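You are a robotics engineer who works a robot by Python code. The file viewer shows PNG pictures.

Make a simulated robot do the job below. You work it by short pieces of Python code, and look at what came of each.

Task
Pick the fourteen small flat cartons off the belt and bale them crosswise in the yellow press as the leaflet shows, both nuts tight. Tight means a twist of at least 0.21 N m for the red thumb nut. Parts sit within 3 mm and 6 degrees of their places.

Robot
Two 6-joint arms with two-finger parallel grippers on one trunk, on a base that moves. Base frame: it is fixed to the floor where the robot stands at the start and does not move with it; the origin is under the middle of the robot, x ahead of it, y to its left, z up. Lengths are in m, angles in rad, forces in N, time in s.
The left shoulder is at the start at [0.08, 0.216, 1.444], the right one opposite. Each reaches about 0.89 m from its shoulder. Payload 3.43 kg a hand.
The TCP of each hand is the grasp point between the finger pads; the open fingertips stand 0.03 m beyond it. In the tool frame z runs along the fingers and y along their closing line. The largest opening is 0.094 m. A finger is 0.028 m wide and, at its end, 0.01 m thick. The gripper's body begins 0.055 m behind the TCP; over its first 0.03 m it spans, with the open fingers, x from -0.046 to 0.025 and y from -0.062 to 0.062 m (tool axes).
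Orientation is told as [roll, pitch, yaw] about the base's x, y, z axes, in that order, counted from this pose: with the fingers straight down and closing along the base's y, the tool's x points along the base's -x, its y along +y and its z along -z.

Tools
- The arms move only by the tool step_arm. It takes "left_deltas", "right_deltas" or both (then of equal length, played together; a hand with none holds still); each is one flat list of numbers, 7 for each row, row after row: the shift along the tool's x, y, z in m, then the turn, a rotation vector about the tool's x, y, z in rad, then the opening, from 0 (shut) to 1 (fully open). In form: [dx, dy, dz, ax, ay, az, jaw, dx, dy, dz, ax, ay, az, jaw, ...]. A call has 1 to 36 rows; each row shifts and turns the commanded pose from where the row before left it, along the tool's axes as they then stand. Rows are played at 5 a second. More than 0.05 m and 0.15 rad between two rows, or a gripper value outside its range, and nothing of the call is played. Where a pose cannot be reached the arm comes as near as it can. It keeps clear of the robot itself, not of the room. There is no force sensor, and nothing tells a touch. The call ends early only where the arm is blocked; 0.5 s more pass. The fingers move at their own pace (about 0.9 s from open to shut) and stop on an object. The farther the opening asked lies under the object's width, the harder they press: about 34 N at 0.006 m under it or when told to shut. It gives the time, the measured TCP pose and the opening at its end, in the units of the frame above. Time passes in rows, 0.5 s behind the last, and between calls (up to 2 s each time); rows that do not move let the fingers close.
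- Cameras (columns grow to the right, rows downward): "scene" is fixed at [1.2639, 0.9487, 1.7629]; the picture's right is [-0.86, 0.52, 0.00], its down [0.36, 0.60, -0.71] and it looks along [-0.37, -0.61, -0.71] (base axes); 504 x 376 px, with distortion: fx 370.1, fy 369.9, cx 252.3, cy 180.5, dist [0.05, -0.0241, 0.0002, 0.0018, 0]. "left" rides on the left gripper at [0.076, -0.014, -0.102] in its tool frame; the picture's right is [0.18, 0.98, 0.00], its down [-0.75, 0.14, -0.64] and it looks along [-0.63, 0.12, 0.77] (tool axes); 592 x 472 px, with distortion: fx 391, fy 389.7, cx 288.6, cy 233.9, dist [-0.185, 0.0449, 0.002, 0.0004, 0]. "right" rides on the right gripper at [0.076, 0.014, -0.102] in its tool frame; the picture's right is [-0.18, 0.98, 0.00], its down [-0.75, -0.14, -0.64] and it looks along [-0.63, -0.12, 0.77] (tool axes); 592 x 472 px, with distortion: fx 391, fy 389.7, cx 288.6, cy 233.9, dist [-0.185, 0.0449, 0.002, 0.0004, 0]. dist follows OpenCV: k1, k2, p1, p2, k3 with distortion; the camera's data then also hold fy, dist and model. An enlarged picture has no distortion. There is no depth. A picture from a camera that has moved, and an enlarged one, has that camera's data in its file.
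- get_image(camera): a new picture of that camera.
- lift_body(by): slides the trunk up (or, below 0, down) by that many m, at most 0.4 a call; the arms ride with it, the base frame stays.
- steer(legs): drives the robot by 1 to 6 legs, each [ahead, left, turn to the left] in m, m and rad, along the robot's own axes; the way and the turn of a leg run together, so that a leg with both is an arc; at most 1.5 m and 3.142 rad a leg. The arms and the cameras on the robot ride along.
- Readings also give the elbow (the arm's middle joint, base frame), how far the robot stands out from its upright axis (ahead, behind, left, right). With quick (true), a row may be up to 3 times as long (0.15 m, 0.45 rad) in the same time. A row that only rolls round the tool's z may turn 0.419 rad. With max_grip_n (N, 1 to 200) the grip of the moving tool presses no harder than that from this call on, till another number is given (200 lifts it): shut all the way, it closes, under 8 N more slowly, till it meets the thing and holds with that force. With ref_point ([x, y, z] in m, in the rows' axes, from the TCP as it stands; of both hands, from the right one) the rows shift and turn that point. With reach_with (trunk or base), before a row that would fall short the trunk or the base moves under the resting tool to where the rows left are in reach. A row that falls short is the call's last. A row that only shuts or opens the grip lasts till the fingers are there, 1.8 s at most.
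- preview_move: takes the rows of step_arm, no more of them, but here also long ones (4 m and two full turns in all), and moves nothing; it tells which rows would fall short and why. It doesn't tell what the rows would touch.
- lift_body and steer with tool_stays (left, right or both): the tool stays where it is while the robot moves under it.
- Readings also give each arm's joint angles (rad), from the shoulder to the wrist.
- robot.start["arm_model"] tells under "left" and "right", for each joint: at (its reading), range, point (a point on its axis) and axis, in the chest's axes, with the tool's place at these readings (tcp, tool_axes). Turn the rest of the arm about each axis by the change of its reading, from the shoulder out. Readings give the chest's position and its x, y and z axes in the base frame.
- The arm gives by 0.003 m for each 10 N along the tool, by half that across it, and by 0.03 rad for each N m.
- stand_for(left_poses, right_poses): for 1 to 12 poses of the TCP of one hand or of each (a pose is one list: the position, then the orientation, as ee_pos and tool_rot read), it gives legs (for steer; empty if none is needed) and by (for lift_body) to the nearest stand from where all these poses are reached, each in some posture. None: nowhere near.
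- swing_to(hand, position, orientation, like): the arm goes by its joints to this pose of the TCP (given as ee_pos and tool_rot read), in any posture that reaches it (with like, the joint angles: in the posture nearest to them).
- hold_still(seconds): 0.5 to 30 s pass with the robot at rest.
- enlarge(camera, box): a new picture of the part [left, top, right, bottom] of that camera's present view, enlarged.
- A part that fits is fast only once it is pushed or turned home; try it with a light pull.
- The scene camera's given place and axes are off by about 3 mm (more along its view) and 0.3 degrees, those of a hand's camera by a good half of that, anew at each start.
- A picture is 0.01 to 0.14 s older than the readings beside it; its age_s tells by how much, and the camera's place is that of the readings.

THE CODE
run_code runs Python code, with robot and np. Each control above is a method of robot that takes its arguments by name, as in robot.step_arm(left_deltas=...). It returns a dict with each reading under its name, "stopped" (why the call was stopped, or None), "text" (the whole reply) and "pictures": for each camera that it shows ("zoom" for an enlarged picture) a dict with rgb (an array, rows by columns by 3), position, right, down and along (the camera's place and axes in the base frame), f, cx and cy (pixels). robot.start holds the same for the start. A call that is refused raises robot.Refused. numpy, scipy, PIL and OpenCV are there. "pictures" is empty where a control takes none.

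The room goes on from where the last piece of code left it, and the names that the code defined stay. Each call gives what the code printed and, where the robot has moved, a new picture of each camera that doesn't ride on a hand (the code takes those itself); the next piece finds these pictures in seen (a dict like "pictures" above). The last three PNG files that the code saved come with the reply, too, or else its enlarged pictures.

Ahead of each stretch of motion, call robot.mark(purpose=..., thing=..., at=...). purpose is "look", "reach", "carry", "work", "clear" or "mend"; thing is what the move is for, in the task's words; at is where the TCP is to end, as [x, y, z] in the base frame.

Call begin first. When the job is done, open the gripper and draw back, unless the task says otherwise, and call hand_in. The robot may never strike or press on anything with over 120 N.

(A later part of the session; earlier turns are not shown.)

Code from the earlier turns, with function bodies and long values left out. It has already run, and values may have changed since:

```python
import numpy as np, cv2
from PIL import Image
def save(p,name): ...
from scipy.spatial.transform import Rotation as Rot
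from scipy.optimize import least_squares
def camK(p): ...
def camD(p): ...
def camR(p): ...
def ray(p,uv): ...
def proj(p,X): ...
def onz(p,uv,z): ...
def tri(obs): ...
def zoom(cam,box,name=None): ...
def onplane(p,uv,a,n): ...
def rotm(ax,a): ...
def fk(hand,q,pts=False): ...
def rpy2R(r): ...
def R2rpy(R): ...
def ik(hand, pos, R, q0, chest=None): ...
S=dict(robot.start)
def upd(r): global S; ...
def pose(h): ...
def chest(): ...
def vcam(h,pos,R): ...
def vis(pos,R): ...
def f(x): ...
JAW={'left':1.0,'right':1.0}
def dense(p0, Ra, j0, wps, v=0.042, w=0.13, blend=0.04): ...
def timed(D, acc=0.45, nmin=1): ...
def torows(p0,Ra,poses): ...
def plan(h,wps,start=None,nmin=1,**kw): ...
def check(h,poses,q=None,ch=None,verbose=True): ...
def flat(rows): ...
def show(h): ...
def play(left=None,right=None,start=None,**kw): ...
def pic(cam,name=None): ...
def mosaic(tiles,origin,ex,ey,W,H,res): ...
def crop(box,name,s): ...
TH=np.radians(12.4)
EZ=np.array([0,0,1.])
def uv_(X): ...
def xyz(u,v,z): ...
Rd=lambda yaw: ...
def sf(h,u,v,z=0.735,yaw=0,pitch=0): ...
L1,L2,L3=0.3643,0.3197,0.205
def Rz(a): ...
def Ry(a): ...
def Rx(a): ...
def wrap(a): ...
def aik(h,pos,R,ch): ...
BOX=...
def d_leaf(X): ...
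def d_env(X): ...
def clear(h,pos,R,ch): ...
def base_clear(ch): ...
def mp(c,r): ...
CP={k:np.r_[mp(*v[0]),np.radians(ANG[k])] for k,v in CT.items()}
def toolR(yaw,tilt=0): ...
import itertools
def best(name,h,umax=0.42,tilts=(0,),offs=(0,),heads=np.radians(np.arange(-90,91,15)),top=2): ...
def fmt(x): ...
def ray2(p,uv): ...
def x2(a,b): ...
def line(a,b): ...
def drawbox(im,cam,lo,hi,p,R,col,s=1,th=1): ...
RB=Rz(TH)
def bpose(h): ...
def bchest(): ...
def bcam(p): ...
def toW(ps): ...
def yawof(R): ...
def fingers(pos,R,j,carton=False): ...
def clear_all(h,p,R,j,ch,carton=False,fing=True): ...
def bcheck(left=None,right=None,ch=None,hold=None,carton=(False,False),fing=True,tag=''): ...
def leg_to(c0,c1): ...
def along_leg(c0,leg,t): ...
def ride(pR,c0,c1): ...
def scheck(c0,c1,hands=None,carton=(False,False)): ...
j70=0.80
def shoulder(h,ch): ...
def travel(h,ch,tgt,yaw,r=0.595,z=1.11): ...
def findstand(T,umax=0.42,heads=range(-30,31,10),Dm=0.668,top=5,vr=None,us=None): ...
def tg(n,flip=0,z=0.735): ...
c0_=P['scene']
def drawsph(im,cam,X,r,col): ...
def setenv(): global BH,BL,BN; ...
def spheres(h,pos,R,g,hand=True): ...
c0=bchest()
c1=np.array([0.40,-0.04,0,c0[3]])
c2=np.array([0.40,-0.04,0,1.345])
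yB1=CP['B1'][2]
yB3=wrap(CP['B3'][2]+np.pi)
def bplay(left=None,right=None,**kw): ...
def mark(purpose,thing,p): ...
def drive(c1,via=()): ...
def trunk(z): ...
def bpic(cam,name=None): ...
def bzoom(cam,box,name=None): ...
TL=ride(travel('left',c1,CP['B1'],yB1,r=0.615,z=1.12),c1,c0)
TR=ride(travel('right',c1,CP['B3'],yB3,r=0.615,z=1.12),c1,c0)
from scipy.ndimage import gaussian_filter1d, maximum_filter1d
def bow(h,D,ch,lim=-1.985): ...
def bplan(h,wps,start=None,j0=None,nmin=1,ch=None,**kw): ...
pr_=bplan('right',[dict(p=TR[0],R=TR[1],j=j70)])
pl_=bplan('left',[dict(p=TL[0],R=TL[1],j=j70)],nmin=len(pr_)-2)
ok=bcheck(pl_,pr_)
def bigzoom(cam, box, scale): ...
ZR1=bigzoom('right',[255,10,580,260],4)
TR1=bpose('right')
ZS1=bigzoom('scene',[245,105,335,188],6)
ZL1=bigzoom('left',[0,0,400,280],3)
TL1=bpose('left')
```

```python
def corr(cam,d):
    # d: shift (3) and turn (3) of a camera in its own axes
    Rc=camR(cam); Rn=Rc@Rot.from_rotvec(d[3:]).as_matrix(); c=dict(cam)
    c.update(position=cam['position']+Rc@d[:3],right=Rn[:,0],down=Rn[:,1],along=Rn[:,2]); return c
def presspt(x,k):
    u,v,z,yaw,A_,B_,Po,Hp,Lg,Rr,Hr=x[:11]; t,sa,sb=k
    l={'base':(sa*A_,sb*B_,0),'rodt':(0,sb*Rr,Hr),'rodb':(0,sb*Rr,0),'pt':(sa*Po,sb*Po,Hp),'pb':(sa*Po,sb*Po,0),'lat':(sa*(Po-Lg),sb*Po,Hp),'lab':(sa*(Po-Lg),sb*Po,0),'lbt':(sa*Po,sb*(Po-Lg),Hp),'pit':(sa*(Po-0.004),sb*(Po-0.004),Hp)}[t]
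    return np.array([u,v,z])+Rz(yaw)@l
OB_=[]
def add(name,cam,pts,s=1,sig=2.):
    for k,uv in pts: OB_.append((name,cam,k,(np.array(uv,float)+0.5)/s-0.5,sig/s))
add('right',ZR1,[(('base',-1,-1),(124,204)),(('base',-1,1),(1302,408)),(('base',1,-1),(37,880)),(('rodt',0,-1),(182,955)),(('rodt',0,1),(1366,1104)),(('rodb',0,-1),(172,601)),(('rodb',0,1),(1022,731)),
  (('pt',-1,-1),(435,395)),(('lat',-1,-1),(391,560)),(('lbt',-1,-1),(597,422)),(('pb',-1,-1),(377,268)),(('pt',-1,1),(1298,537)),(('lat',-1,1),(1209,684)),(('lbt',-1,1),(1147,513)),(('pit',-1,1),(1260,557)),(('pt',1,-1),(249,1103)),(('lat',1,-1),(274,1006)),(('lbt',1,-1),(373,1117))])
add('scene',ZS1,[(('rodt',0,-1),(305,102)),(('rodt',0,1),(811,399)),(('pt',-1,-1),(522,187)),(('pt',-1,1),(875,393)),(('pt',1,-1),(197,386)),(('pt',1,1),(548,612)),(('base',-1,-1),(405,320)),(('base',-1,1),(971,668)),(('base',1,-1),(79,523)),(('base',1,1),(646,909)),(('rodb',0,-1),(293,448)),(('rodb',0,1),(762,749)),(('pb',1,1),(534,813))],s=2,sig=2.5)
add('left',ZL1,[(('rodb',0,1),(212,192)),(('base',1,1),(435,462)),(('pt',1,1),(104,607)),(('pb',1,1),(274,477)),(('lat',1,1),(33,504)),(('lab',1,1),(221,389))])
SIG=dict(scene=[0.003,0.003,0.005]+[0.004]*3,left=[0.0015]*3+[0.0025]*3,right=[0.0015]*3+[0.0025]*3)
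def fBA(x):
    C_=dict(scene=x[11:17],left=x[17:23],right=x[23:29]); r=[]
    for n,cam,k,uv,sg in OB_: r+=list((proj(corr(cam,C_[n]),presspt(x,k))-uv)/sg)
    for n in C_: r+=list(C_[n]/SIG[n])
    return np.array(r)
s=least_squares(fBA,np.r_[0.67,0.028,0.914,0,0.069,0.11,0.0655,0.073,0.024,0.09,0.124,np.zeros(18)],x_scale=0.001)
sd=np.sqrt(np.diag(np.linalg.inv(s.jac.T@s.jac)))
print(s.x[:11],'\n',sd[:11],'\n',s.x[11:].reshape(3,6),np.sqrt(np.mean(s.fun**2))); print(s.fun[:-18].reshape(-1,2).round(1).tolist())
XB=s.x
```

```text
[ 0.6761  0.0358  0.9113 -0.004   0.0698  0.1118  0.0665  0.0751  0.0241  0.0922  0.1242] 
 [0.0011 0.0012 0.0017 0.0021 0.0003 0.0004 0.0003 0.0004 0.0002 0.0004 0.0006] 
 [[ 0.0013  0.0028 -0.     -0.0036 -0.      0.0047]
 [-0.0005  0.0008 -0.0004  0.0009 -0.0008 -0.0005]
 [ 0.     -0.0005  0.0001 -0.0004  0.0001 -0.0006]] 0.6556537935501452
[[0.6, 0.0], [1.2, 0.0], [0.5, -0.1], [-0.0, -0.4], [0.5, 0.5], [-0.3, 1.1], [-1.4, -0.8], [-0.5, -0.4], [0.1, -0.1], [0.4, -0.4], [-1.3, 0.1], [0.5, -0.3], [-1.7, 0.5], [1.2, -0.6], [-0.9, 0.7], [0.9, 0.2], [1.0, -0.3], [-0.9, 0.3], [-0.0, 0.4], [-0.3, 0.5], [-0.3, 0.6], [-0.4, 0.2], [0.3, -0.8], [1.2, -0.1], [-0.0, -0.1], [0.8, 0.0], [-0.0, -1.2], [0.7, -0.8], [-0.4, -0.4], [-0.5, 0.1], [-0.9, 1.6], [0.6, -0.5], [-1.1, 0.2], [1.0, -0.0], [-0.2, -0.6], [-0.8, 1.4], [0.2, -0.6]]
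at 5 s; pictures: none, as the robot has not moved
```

```python
CC=dict(scene=XB[11:17].copy(),left=XB[17:23].copy(),right=XB[23:29].copy())
PRESS=XB[:11].copy()
pu,pv=PRESS[:2]
BOX.update(press=([pu-0.067,pv-0.067,0.9],[pu+0.067,pv+0.067,0.989]),pbase=([pu-0.07,pv-0.112,0.9],[pu+0.07,pv+0.112,0.914]),rod1=([pu-0.005,pv-0.097,0.9],[pu+0.005,pv-0.087,1.038]),rod2=([pu-0.005,pv+0.087,0.9],[pu+0.005,pv+0.097,1.038])); setenv()
from scipy.ndimage import map_coordinates
from scipy.spatial import ConvexHull
def pin(cam,X):
    Xc=(X-cam['position'])@camR(cam); return Xc[:,:2]/Xc[:,2:]
CD=np.array([0.117,0.056,0.011])
def cpts(c,dims=None):
    d=CD if dims is None else dims
    return np.array(list(itertools.product((-d[0]/2,d[0]/2),(-d[1]/2,d[1]/2),(-d[2],0))))@Rz(c[3]).T+c[:3]
def gmask(h,cam,T,w,grow=0.003):
    # where the gripper hides the picture
    m=np.zeros(cam['rgb'].shape[:2],np.uint8); Bx=[([-0.025,-0.046,-0.09],[0.025,0.046,-0.054])]
    for s in(-1,1):
        for t,z0,z1,xw in((0.010,-0.002,0.03,0.014),(0.016,-0.06,0.004,0.015)):
            y=sorted([s*w/2,s*(w/2+t)]); Bx.append(([-xw,y[0],z0],[xw,y[1],z1]))
    for lo,hi in Bx:
        lo=np.array(lo)-grow; hi=np.array(hi)+grow; g=np.linspace(0,1,5); Cn=lo+np.array(list(itertools.product(g,g,g)))*(hi-lo)
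        X=T[0]+Cn@T[1].T; n=pin(cam,X); X=X[np.linalg.norm(n,axis=1)<1.25]
        cv2.fillConvexPoly(m,cv2.convexHull(proj(cam,X).astype(np.int32)),1)
    m[cam['rgb'].sum(2)==0]=1
    return m
def chroma(rgb):
    x=rgb.astype(np.float32); return (x.max(2)-x.min(2))/(x.max(2)+25)
def hullpts(cam,c,occ=None,dims=None,thr=0.38,reach=0.02):
    # boundary points of the carton's coloured outline, as rays in the camera's plane
    d=np.array(CD if dims is None else dims)+[2*reach,2*reach,0]
    roi=np.zeros(cam['rgb'].shape[:2],np.uint8); cv2.fillConvexPoly(roi,cv2.convexHull(proj(cam,cpts(c,d)).astype(np.int32)),1)
    ch=chroma(cv2.GaussianBlur(cam['rgb'],(0,0),0.7)); m=((ch>thr)|(cam['rgb'].min(2)>190))&(roi>0)
    if occ is not None: m&=occ==0
    m=cv2.morphologyEx(m.astype(np.uint8),cv2.MORPH_OPEN,np.ones((2,2),np.uint8)) if 0 else m.astype(np.uint8)
    n,lab,st,_=cv2.connectedComponentsWithStats(m); core=np.zeros_like(roi); cv2.fillConvexPoly(core,cv2.convexHull(proj(cam,cpts(c,d-[2*reach,2*reach+0.01,0])).astype(np.int32)),1)
    keep=[i for i in range(1,n) if st[i,4]>20 and core[lab==i].mean()>0.3]; m=np.isin(lab,keep).astype(np.uint8)
    cs,_=cv2.findContours(m,cv2.RETR_EXTERNAL,cv2.CHAIN_APPROX_NONE); pts=np.vstack([x[:,0] for x in cs])
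    H_,W_=m.shape; g=(pts[:,0]>2)&(pts[:,1]>2)&(pts[:,0]<W_-3)&(pts[:,1]<H_-3)
    if occ is not None: g&=cv2.dilate(occ,np.ones((7,7),np.uint8))[pts[:,1],pts[:,0]]==0
    pts=pts[g]; r=ray(cam,pts)@camR(cam); return r[:,:2]/r[:,2:],pts
def silres(cam,c,n,dims=None):
    eq=ConvexHull(pin(cam,cpts(c,dims))).equations; return (n@eq[:,:2].T+eq[:,2]).max(1)*cam['f']+0.5
def overlay(cam,cs,pts=None,dims=None,im=None):
    im=cam['rgb'].copy() if im is None else im
    for c in cs:
        d=CD if dims is None else dims; drawbox(im,cam,[-d[0]/2,-d[1]/2,-d[2]],[d[0]/2,d[1]/2,0],np.array(c[:3]),Rz(c[3]),(0,255,0))
    if pts is not None: im[pts[:,1],pts[:,0]]=(255,0,0)
    return im
ZS2=bigzoom('scene',[150,215,340,330],6)
camL=corr(ZL1,CC['left']); camS=corr(ZS2,CC['scene']); occL=gmask('left',camL,TL1,0.0759)
names=['B1','O1','O2']; ini={n:np.r_[CP[n][:2]+[0.004,0.008],0.707,CP[n][2]] for n in names}
HP={(n,k):hullpts(cam,ini[n],oc) for n in names for k,cam,oc in(('L',camL,occL),('S',camS,None))}
def fz(x):
    return np.concatenate([silres(cam,np.r_[x[4+3*i:6+3*i],x[0],x[6+3*i]],HP[n,k][0][::3],x[1:4]) for i,n in enumerate(names) for k,cam in(('L',camL),('S',camS))])
s=least_squares(fz,np.r_[0.707,CD,np.concatenate([ini[n][[0,1,3]] for n in names])],loss='soft_l1',x_scale=0.001); print(s.x,np.median(abs(s.fun)))
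cs=[np.r_[s.x[4+3*i:6+3*i],s.x[0],s.x[6+3*i]] for i in range(3)]
im=overlay(camL,cs,np.vstack([HP[n,'L'][1] for n in names]),s.x[1:4]); im[occL>0]//=2; Image.fromarray(im[450:,700:]).resize((1400,1100)).save('a.png')
Image.fromarray(overlay(camS,cs,np.vstack([HP[n,'S'][1] for n in names]),s.x[1:4])).save('b.png')
```

```text
[ 0.7077  0.112   0.0512  0.0127  0.9564  0.3978 -0.1586  1.0967  0.1546 -1.7058  0.9999  0.186  -1.454 ] 3.34005709613744
at 5 s; pictures: a.png, b.png
```

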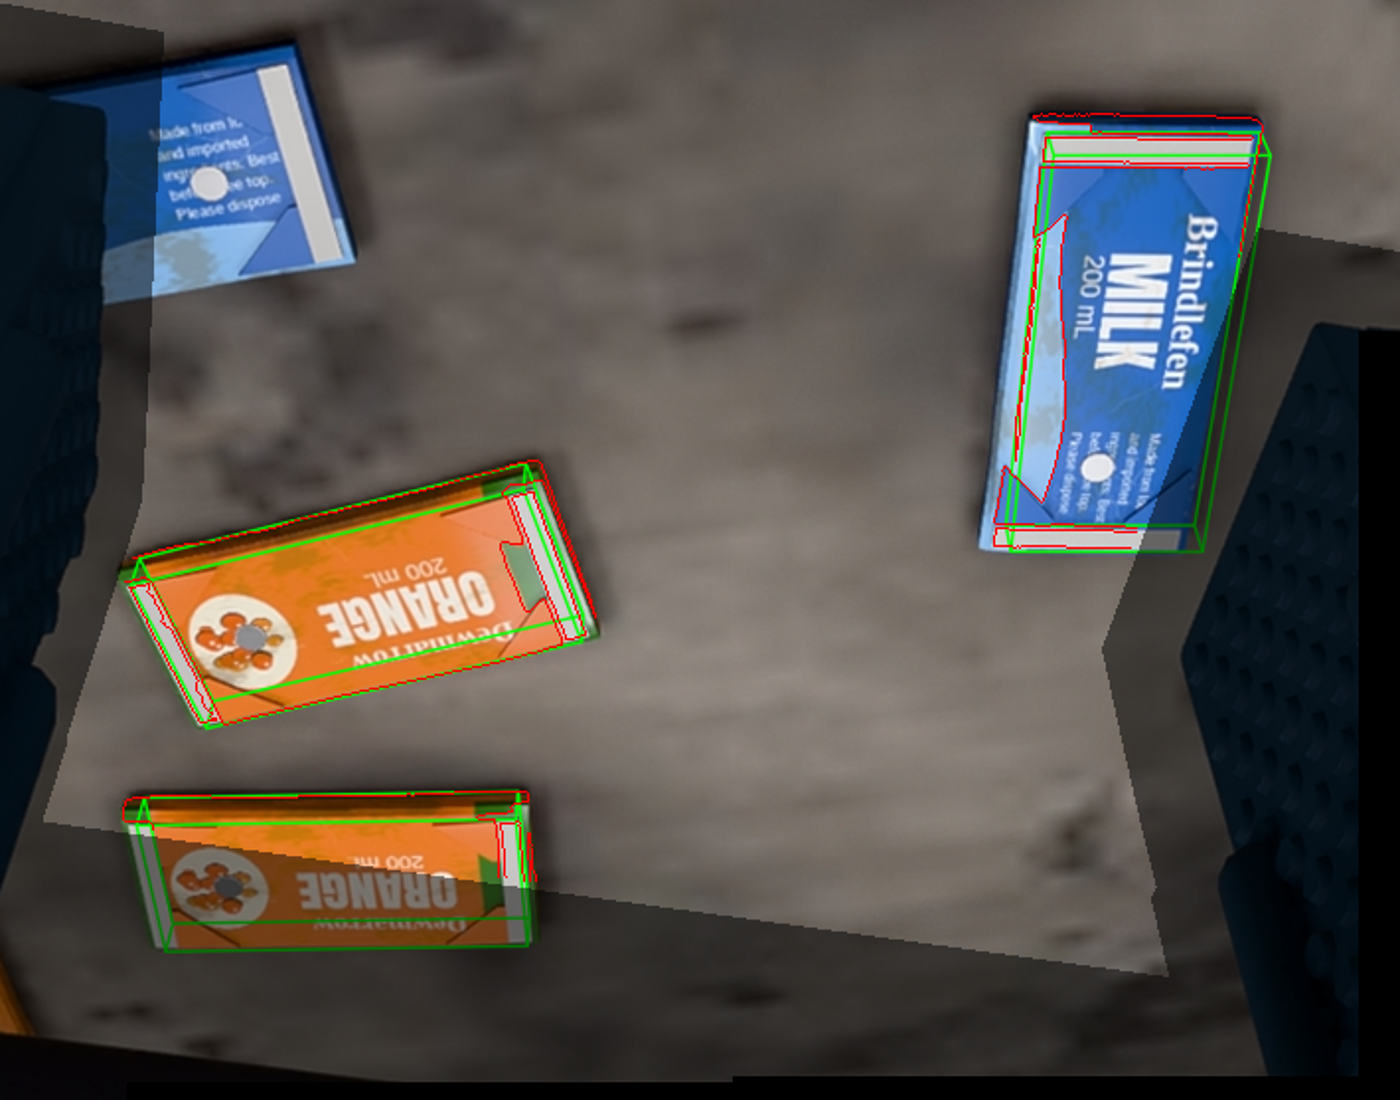

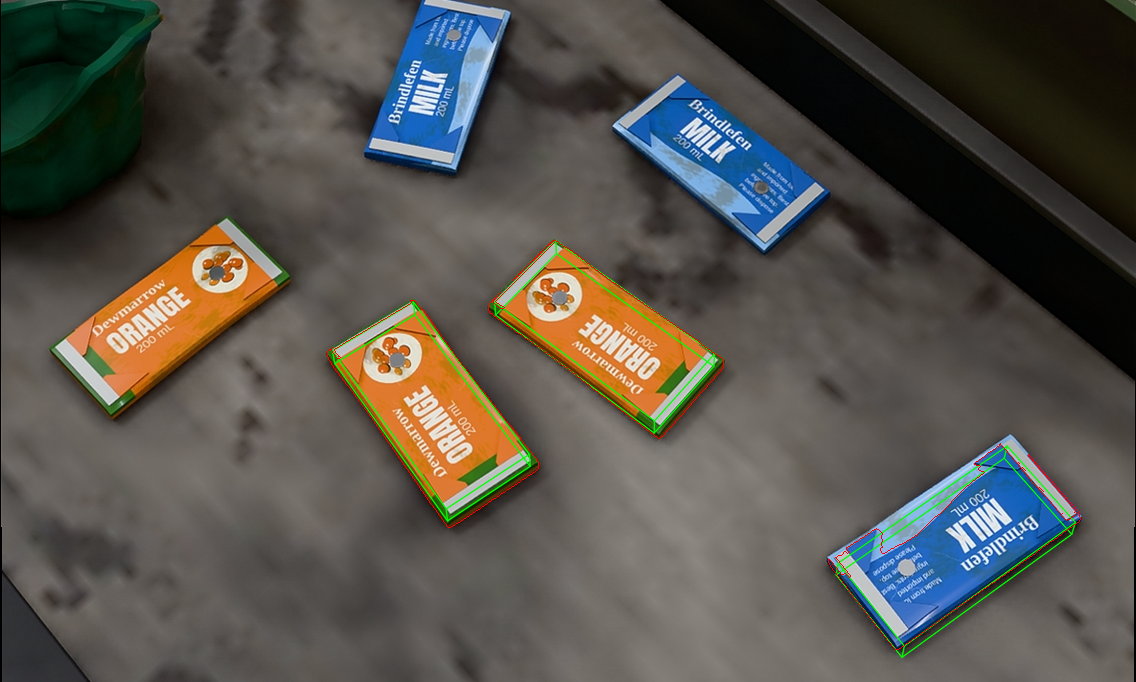

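```python
def hullpts(cam,c,occ=None,dims=None,thr=0.15,reach=0.02):
    d=np.array(CD if dims is None else dims)+[2*reach,2*reach,0]
    roi=np.zeros(cam['rgb'].shape[:2],np.uint8); cv2.fillConvexPoly(roi,cv2.convexHull(proj(cam,cpts(c,d)).astype(np.int32)),1)
    x=cv2.GaussianBlur(cam['rgb'],(0,0),0.6).astype(np.float32); ok=roi>0
    if occ is not None: ok&=occ==0
    ring=ok&(cv2.erode(roi,np.ones((9,9),np.uint8))==0); bg=np.median(x[ring]/(x[ring].sum(1,keepdims=True)+1),0); bg/=np.linalg.norm(bg)
    ch=np.linalg.norm(x-(x@bg)[...,None]*bg,axis=2)/(x.max(2)+30); m=((ch>thr)&ok).astype(np.uint8)
    n,lab,st,_=cv2.connectedComponentsWithStats(m); core=np.zeros_like(roi); cv2.fillConvexPoly(core,cv2.convexHull(proj(cam,cpts(c,d-[2*reach-0.008,2*reach,0])).astype(np.int32)),1)
    keep=[i for i in range(1,n) if st[i,4]>8 and core[lab==i].mean()>0.4]; m=np.isin(lab,keep).astype(np.uint8)
    cs,_=cv2.findContours(m,cv2.RETR_EXTERNAL,cv2.CHAIN_APPROX_NONE); pts=np.vstack([x[:,0] for x in cs])
    r=ray(cam,pts)@camR(cam); r=r[:,:2]/r[:,2:]; eq=ConvexHull(r).equations; g=(r@eq[:,:2].T+eq[:,2]).max(1)*cam['f']>-2.0
    H_,W_=m.shape; g&=(pts[:,0]>2)&(pts[:,1]>2)&(pts[:,0]<W_-3)&(pts[:,1]<H_-3)
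    if occ is not None: g&=cv2.dilate(occ,np.ones((7,7),np.uint8))[pts[:,1],pts[:,0]]==0
    return r[g],pts[g]
occL=gmask('left',camL,TL1,0.0759,grow=0.0005)
HP={(n,k):hullpts(cam,ini[n],oc) for n in names for k,cam,oc in(('L',camL,occL),('S',camS,None))}
def fz(x):
    return np.concatenate([silres(cam,np.r_[x[4+3*i:6+3*i]+(x[-2:] if k=='S' else 0),x[0],x[6+3*i]],HP[n,k][0][::3],x[1:4]) for i,n in enumerate(names) for k,cam in(('L',camL),('S',camS))]+[x[-2:]/0.0001])
s=least_squares(fz,np.r_[0.707,CD,np.concatenate([ini[n][[0,1,3]] for n in names]),0,0],loss='soft_l1',x_scale=0.001); print(s.x,np.median(abs(s.fun)))
cs=[np.r_[s.x[4+3*i:6+3*i],s.x[0],s.x[6+3*i]] for i in range(3)]
im=overlay(camL,cs,np.vstack([HP[n,'L'][1] for n in names]),s.x[1:4]); im[occL>0]//=2; Image.fromarray(im[450:,700:]).resize((1400,1100)).save('a.png')
```

```text
[ 0.7058  0.1206  0.0552  0.0089  0.9535  0.3934 -0.1724  1.0968  0.1544 -1.7083  0.9999  0.1865 -1.4563 -0.      0.0008] 0.4796037534716068
at 5 s; pictures: a.png
```

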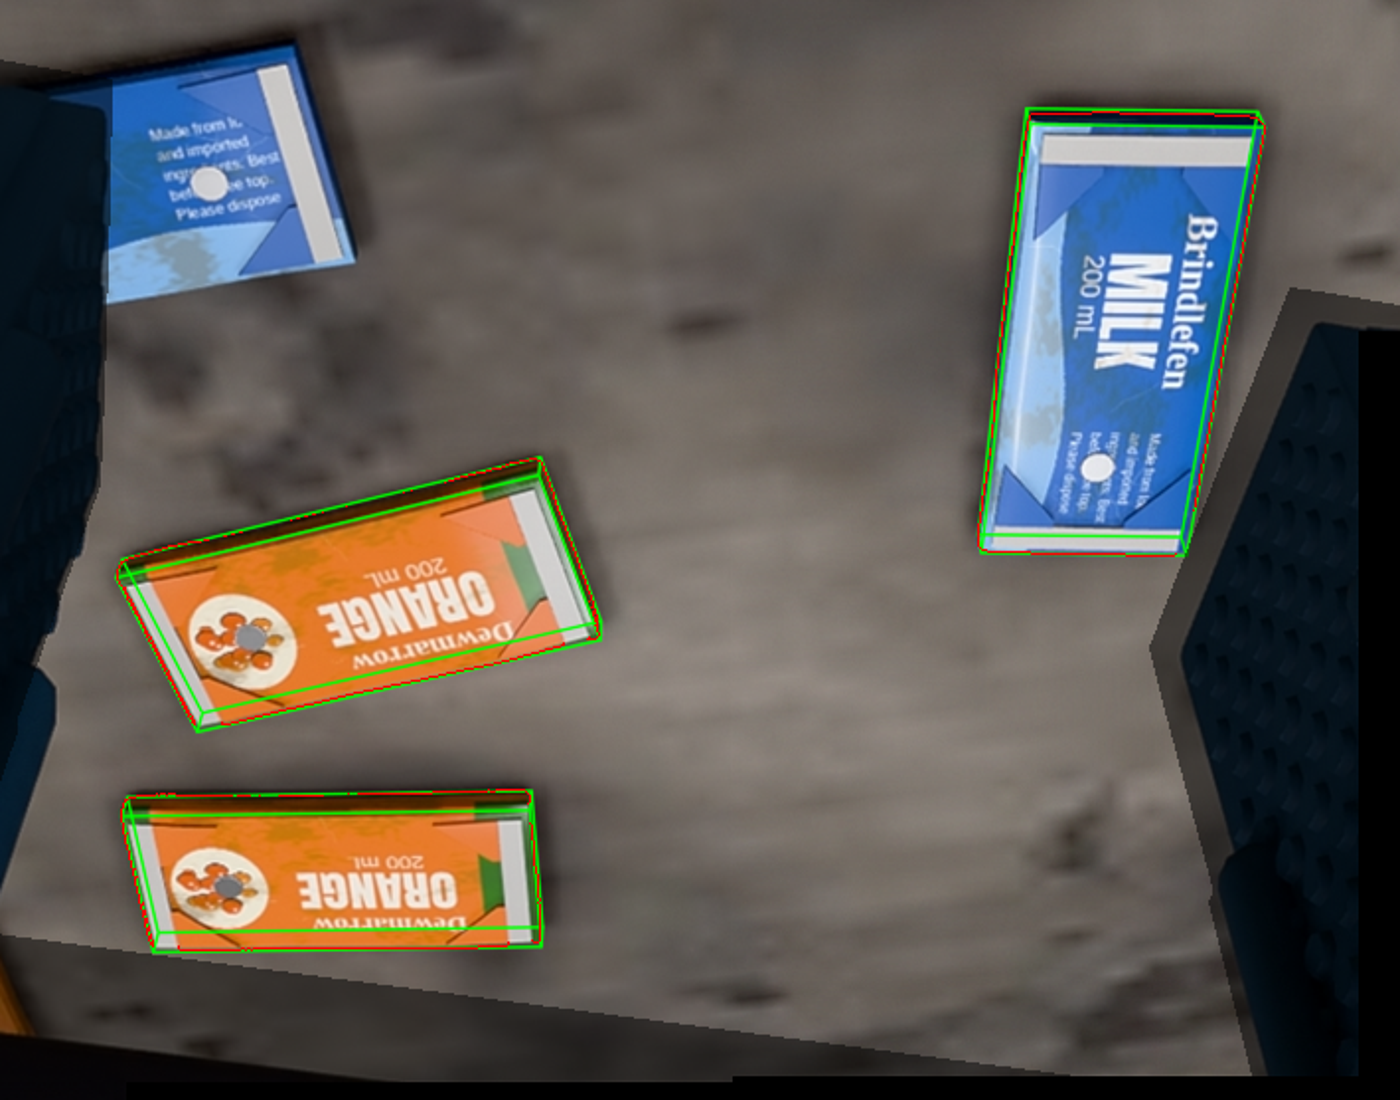

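```python
CD=np.array([0.120,0.055,0.009]); ZT=0.706
def fitcarton(cam,c0,occ=None,freez=False,reach=0.02,thr=0.15):
    c=np.array(c0,float)
    for it in range(2):
        n,pts=hullpts(cam,c,occ,reach=reach if it==0 else 0.007,thr=thr)
        if freez: s=least_squares(lambda x:silres(cam,x,n),c,loss='cauchy',x_scale=0.001); c=s.x
        else:
            s=least_squares(lambda x:silres(cam,np.r_[x[:2],c[2],x[2]],n),c[[0,1,3]],loss='soft_l1',x_scale=0.001); c=np.r_[s.x[:2],c[2],s.x[2]]
    return c,pts,np.median(abs(s.fun))
ZS3=bigzoom('scene',[50,105,340,330],5); camS=corr(ZS3,CC['scene']); im=None; CQ={}
for n in CP:
    c,pts,e=fitcarton(camS,np.r_[CP[n][:2]+[0.002,0.003],ZT,CP[n][2]],reach=0.012); CQ[n]=c; print(n,c.round(4),round(np.degrees(c[3]),1),round(e,2)); im=overlay(camS,[c],pts,im=im)
Image.fromarray(im).save('a.png')
c0=bchest(); o=scheck(c0,c1); o=scheck(c1,c2,o)
mark('reach','blue cartons',[*CQ['B3'][:2],0.735])
drive(c1)
```

```text
B1 [ 0.9527  0.3941  0.706  -0.1682] -9.6 0.36
B2 [0.8728 0.1499 0.706  1.5926] 91.2 0.34
B3 [ 0.9529 -0.006   0.706  -2.5664] -147.0 0.53
B4 [ 1.1285 -0.3136  0.706   0.2063] 11.8 0.37
B5 [ 1.0621 -0.4801  0.706  -1.571 ] -90.0 0.38
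B6 [ 1.0534 -0.5966  0.706  -3.1375] -179.8 0.44
B7 [ 1.0096 -0.6821  0.706  -0.0001] -0.0 0.32
B8 [ 0.8952 -0.8055  0.706   1.5776] 90.4 0.34
O1 [ 1.0971  0.1556  0.706  -1.7051] -97.7 0.66
O2 [ 1.      0.1874  0.706  -1.4544] -83.3 0.52
O3 [ 1.1619  0.0137  0.706  -3.1193] -178.7 0.59
O4 [ 0.9137 -0.1433  0.706  -0.3491] -20.0 0.74
O5 [ 1.1749 -0.6925  0.706  -3.1281] -179.2 0.69
O6 [ 1.028  -0.8492  0.706   3.1171] 178.6 0.77
ride left clear 0.145 knob/34 ends [1.041 0.43  1.121] yaw -7
ride right clear 0.052 rod1/34 ends [1.025 0.027 1.114] yaw 32
ride leg [0.402 0.004 0.216] base clear 0.246
ride left clear 0.154 rod2/10 ends [1.041 0.43  1.022] yaw -7
ride right clear 0.084 rod1/12 ends [1.025 0.027 1.015] yaw 32
ride leg [0. 0. 0.] base clear 0.246
drove to [ 0.3877 -0.0367  0.003   1.4438] aim [ 0.4   -0.04   0.     1.444] dt 4.5 stands out [0.692, 0.387, 0.524, 0.326]
at 10 s; pictures: scene, a.png
```

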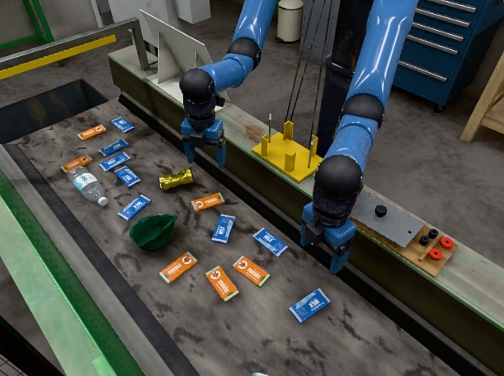

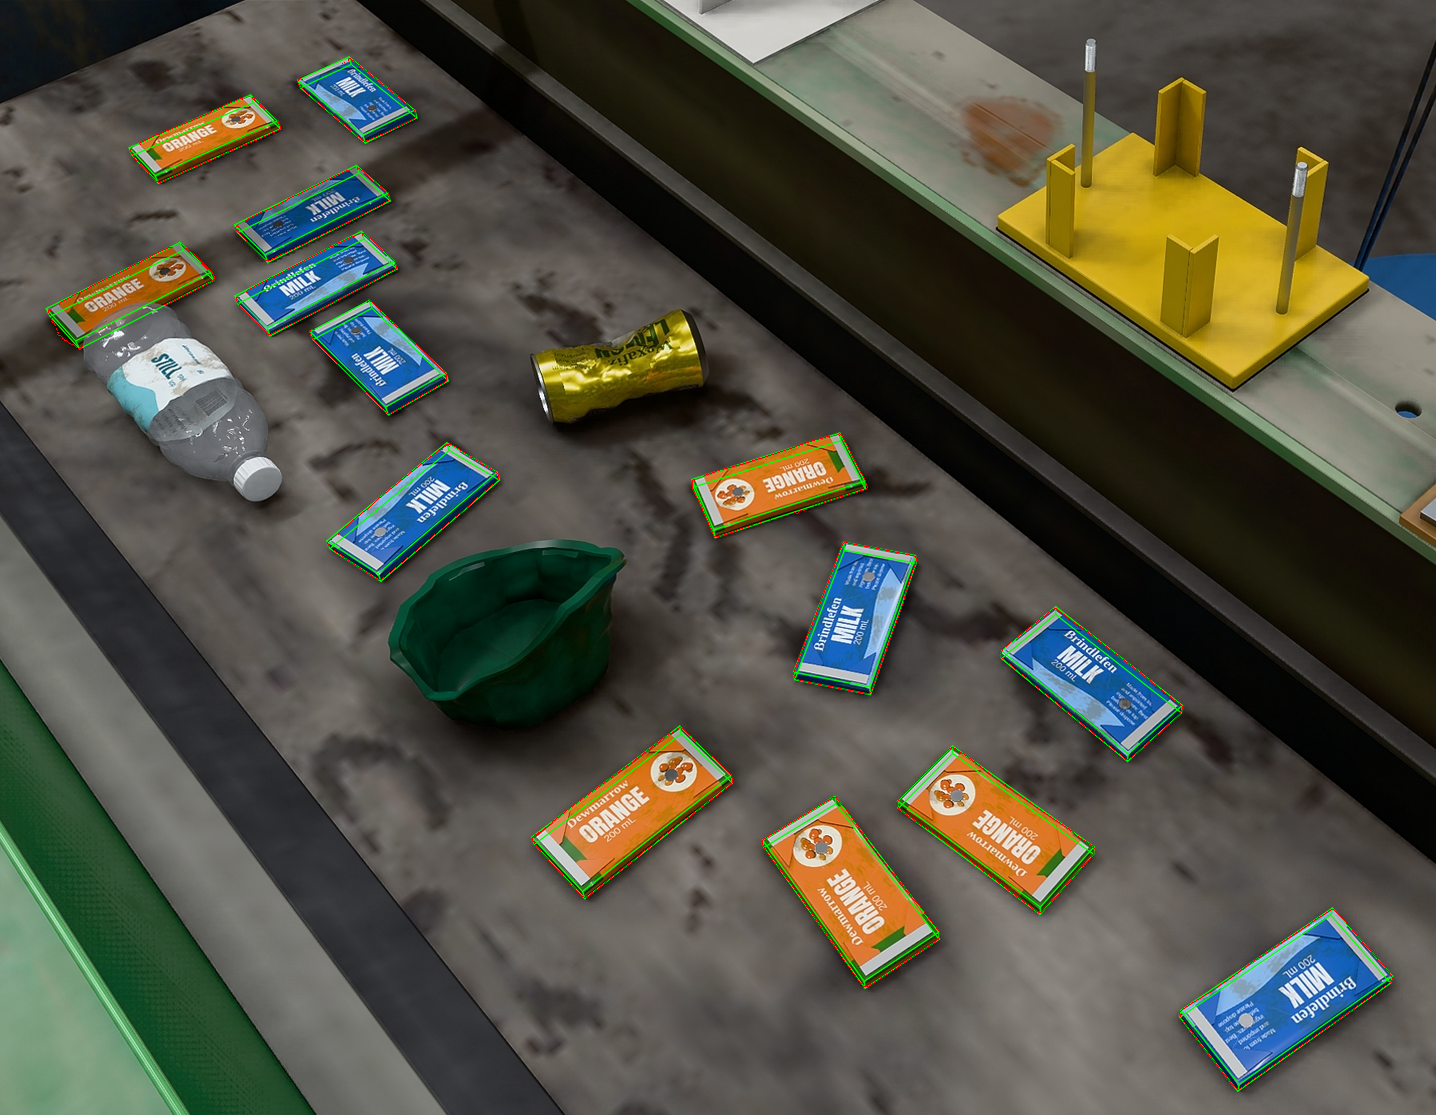

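```python
ZW=bigzoom('scene',[265,0,385,175],6); Image.fromarray((255*(ZW['rgb']/255.)**0.6).astype(np.uint8)).save('a.png'); CHW=bchest()
print(S['robot x, y, heading'],S['chest position'])
```

```text
[0.3879, 0.047, 0.217] [0.3865, 0.0474, 1.4438]
at 10 s; pictures: a.png
```

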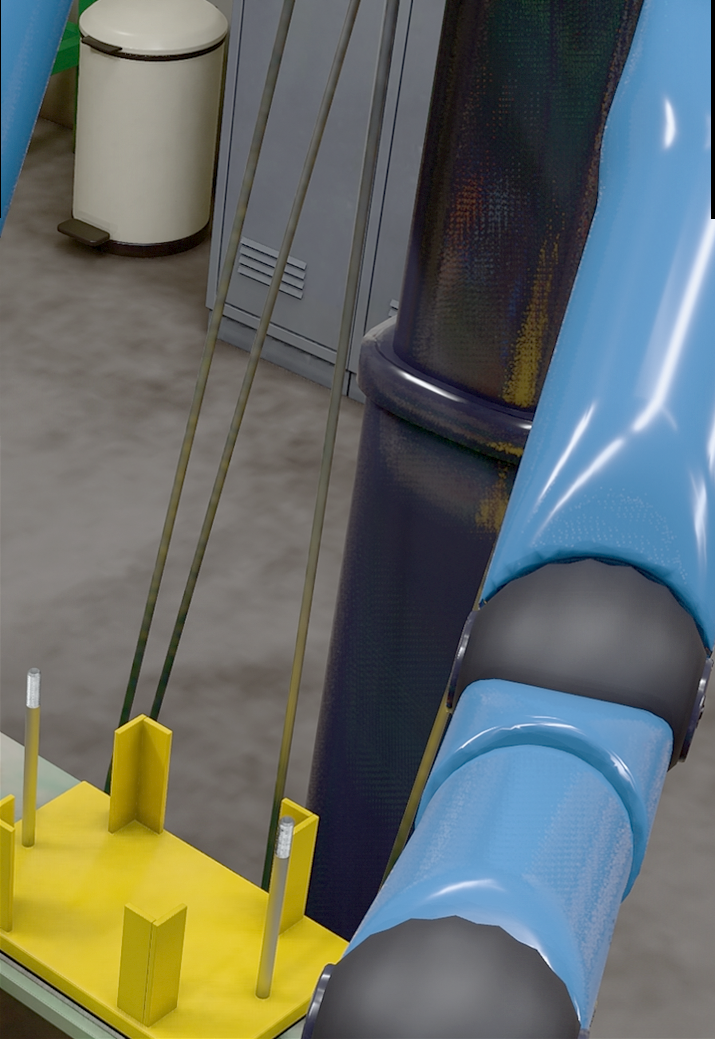

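```python
def inrobot(cam,ch):
    d=dict(cam); Rr=Rz(-ch[2]); d['position']=Rr@(cam['position']-[ch[0],ch[1],0])
    for k in('right','down','along'): d[k]=Rr@cam[k]
    return d
w0=inrobot(corr(bcam(dict(position=c0_['position'],right=c0_['right'],down=c0_['down'],along=c0_['along'],f=370*5.6,cx=-(312-252.3)*5.6,cy=180.5*5.6)),CC['scene']),np.array([0,0,-TH]))
w1=inrobot(corr(ZW,CC['scene']),CHW)
LA=[((64,890),(383,14)),((68,893),(440,14)),((208,982),(474,18)),((236,998),(640,122)),((262,900),(455,235))]
LB=[((123,722),(289,2)),((153,716),(355,2)),((266,885),(392,2)),((386,872),(486,580)),((308,800),(365,400))]
for a,b in zip(LA,LB):
    n0=np.cross(*ray(w0,a)); n1=np.cross(*ray(w1,b)); n0/=np.linalg.norm(n0); n1/=np.linalg.norm(n1)
    print([np.linalg.solve([n0,n1,EZ],[n0@w0['position'],n1@w1['position'],z]).round(3).tolist() for z in(0.28,0.45,0.85,1.4)],'angle %.1f'%np.degrees(np.arccos(abs(n0@n1))))
```

```text
[[0.132, -0.178, 0.28], [0.109, -0.167, 0.45], [0.055, -0.143, 0.85], [-0.019, -0.11, 1.4]] angle 3.1
[[0.126, -0.18, 0.28], [0.088, -0.173, 0.45], [-0.003, -0.156, 0.85], [-0.127, -0.132, 1.4]] angle 3.3
[[0.199, 0.09, 0.28], [0.172, 0.072, 0.45], [0.109, 0.031, 0.85], [0.023, -0.027, 1.4]] angle 3.3
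[[0.152, 0.066, 0.28], [0.129, 0.076, 0.45], [0.076, 0.1, 0.85], [0.004, 0.134, 1.4]] angle 5.3
[[0.168, 0.098, 0.28], [0.11, 0.057, 0.45], [-0.026, -0.038, 0.85], [-0.213, -0.169, 1.4]] angle 3.0
at 10 s; pictures: none, as the robot has not moved
```

```python
LOG=[]
def tcp_cam(h,cam):
    # the hand's pose as the camera's data tell it
    Rc=camR(cam); R=Rc@RCN[h].T; return cam['position']-R@PCN[h],R
_r=np.array([[-0.1839,0.983,0.0],[-0.7544,-0.1411,-0.6411],[-0.6302,-0.1179,0.7674]]).T; _U,_s,_V=np.linalg.svd(_r); _r=_U@_V
RCN=dict(right=_r,left=np.diag([1,-1,1.])@_r@np.diag([-1,1,1.])); PCN=dict(left=np.array([0.076,-0.014,-0.102]),right=np.array([0.076,0.014,-0.102]))
def fkw(h):
    p,R=fk(h,np.array(S[h+'_joint angles'])); Rc=np.array(S['chest axes']).T; return RB.T@(Rc@p+np.array(S['chest position'])),RB.T@Rc@R
def cmp(h,cam):
    a=bpose(h); b=tcp_cam(h,cam); c=fkw(h); LOG.append((h,a,b,c))
    print(h,'reading-cam mm',((a[0]-b[0])*1000).round(1),Rot.from_matrix(a[1]@b[1].T).as_rotvec().round(4),'fk-cam',((c[0]-b[0])*1000).round(1),Rot.from_matrix(c[1]@b[1].T).as_rotvec().round(4))
for h in('left','right'): cmp(h,bpic(h))
c2=bchest(); c2[3]=1.325
o=scheck(bchest(),c2)
yL=CQ['B1'][3]; yR=wrap(CQ['B3'][3]+np.pi)
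def hov(c,yaw,back=0.012,z=0.785): return np.r_[c[:2]-back*np.array([np.cos(yaw),np.sin(yaw)]),z],toolR(yaw)
HL,HR=hov(CQ['B1'],yL),hov(CQ['B3'],yR)
a=bplan('left',[dict(p=HL[0],R=HL[1]),dict(p=[*CQ['B1'][:2],0.73])],start=o['left'],ch=c2); b=bplan('right',[dict(p=HR[0],R=HR[1]),dict(p=[*CQ['B3'][:2],0.73])],start=o['right'],ch=c2)
if bcheck(a,b,ch=c2):
    trunk(1.325)
    a=bplan('left',[dict(p=HL[0],R=HL[1])]); b=bplan('right',[dict(p=HR[0],R=HR[1])])
    bplay(a,b)
    PL2=bpic('left','l.png'); PR2=bpic('right','r.png'); cmp('left',PL2); cmp('right',PR2)
```

```text
left reading-cam mm [-0.5  0.5 -0.5] [ 0.002   0.001  -0.0001] fk-cam [-1.7 -0.8 -0.1] [ 0.0002  0.0013 -0.0015]
right reading-cam mm [-1.7 -0.4 -1.2] [-0.0004  0.0017 -0.    ] fk-cam [-1.8  0.7 -0.1] [-0.0007  0.0013 -0.0002]
ride left clear 0.141 tray/12 ends [1.027 0.435 1.002] yaw -7
ride right clear 0.061 rod1/12 ends [1.012 0.032 0.996] yaw 32
ride leg [0. 0. 0.] base clear 0.255
 left rows 9 clear 0.030 tray/17 D 0.659 q1 0.41..0.43 q2max 0.87 q6min -1.93 q7 -0.59..-0.55 
 right rows 9 clear 0.026 rod1/12 D 0.669 q1 -0.48..-0.47 q2max 0.86 q6min -1.92 q7 -0.11..-0.07 
 arm to arm 0.270 OK
trunk [ 0.3871 -0.0373  0.0029  1.3242] dt 2.0
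left t 14.1 p [0.9396 0.3981 0.7839] yaw -9.6 w 0.0759 err mm [-1.2  2.  -1.1] rot [-0.002  0.001 -0.   ]
right t 14.1 p [ 0.9422 -0.0149  0.7842] yaw 33.1 w 0.0755 err mm [-0.7 -2.4 -0.8] rot [0.002 0.    0.002]
left reading-cam mm [ 0.9 -1.1 -0.2] [-0.0006  0.0058 -0.0005] fk-cam [ 0.1 -1.1 -0.3] [-0.0006  0.0036 -0.0022]
right reading-cam mm [-0.4  0.2 -0.6] [-0.0007  0.001   0.0001] fk-cam [-0.8  1.3 -0.8] [-0.0007  0.0006  0.0005]
at 14 s; pictures: scene, l.png, r.png
```

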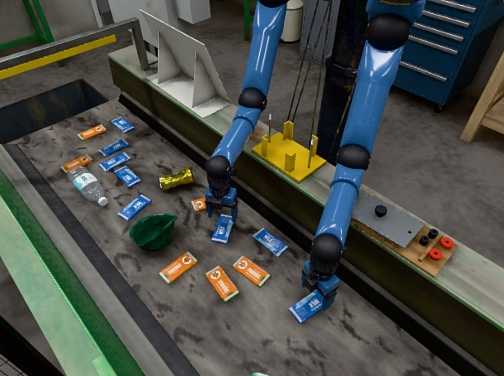

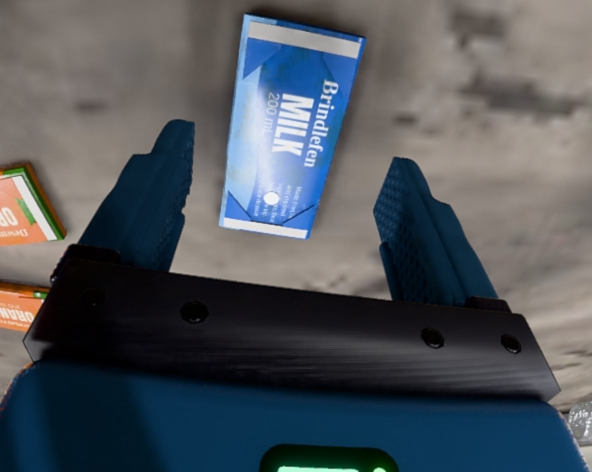

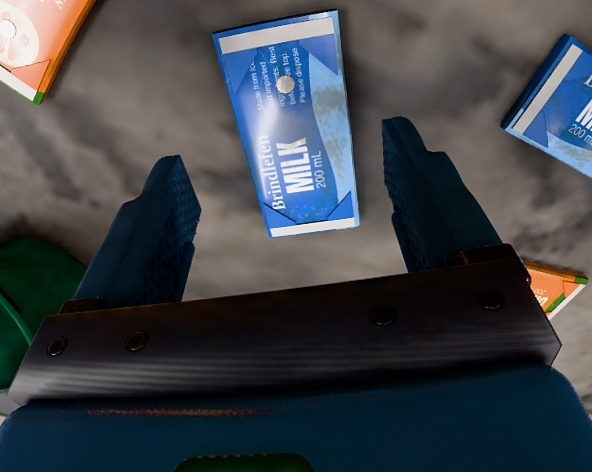

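```python
ZR2=bigzoom('right',[140,0,592,260],3); save(ZR2,'a.png')
ZL2=bigzoom('left',[0,0,450,345],3); save(ZL2,'b.png')
def fused(h,cam):
    a=bpose(h); b=tcp_cam(h,cam); c=fkw(h)
    return (a[0]+b[0]+c[0])/3,Rot.from_matrix([a[1],b[1],c[1]]).mean().as_matrix()
def atpose(h,cam,T,cc=None):
    # the picture's camera, put on a given pose of the hand, with the fitted mount error
    c=dict(cam); Rc=T[1]@RCN[h]; c.update(position=T[0]+T[1]@PCN[h],right=Rc[:,0],down=Rc[:,1],along=Rc[:,2]); return corr(c,CC[h] if cc is None else cc)
TR2=fused('right',ZR2); TL2=fused('left',ZL2)
for h,Z,T,n in(('left',ZL2,TL2,'B1'),('right',ZR2,TR2,'B3')):
    cam=atpose(h,Z,T); occ=gmask(h,cam,T,0.0757,0.001)
    print(h,fitcarton(cam,CQ[n],occ,freez=True)[::2],CQ[n])
```

```text
left (array([ 0.9541,  0.3946,  0.7061, -0.1721]), np.float64(0.42648078701444975)) [ 0.9527  0.3941  0.706  -0.1682]
right (array([ 0.9521, -0.0058,  0.707 , -2.5645]), np.float64(0.5067983676272647)) [ 0.9529 -0.006   0.706  -2.5664]
at 14 s; pictures: a.png, b.png
```

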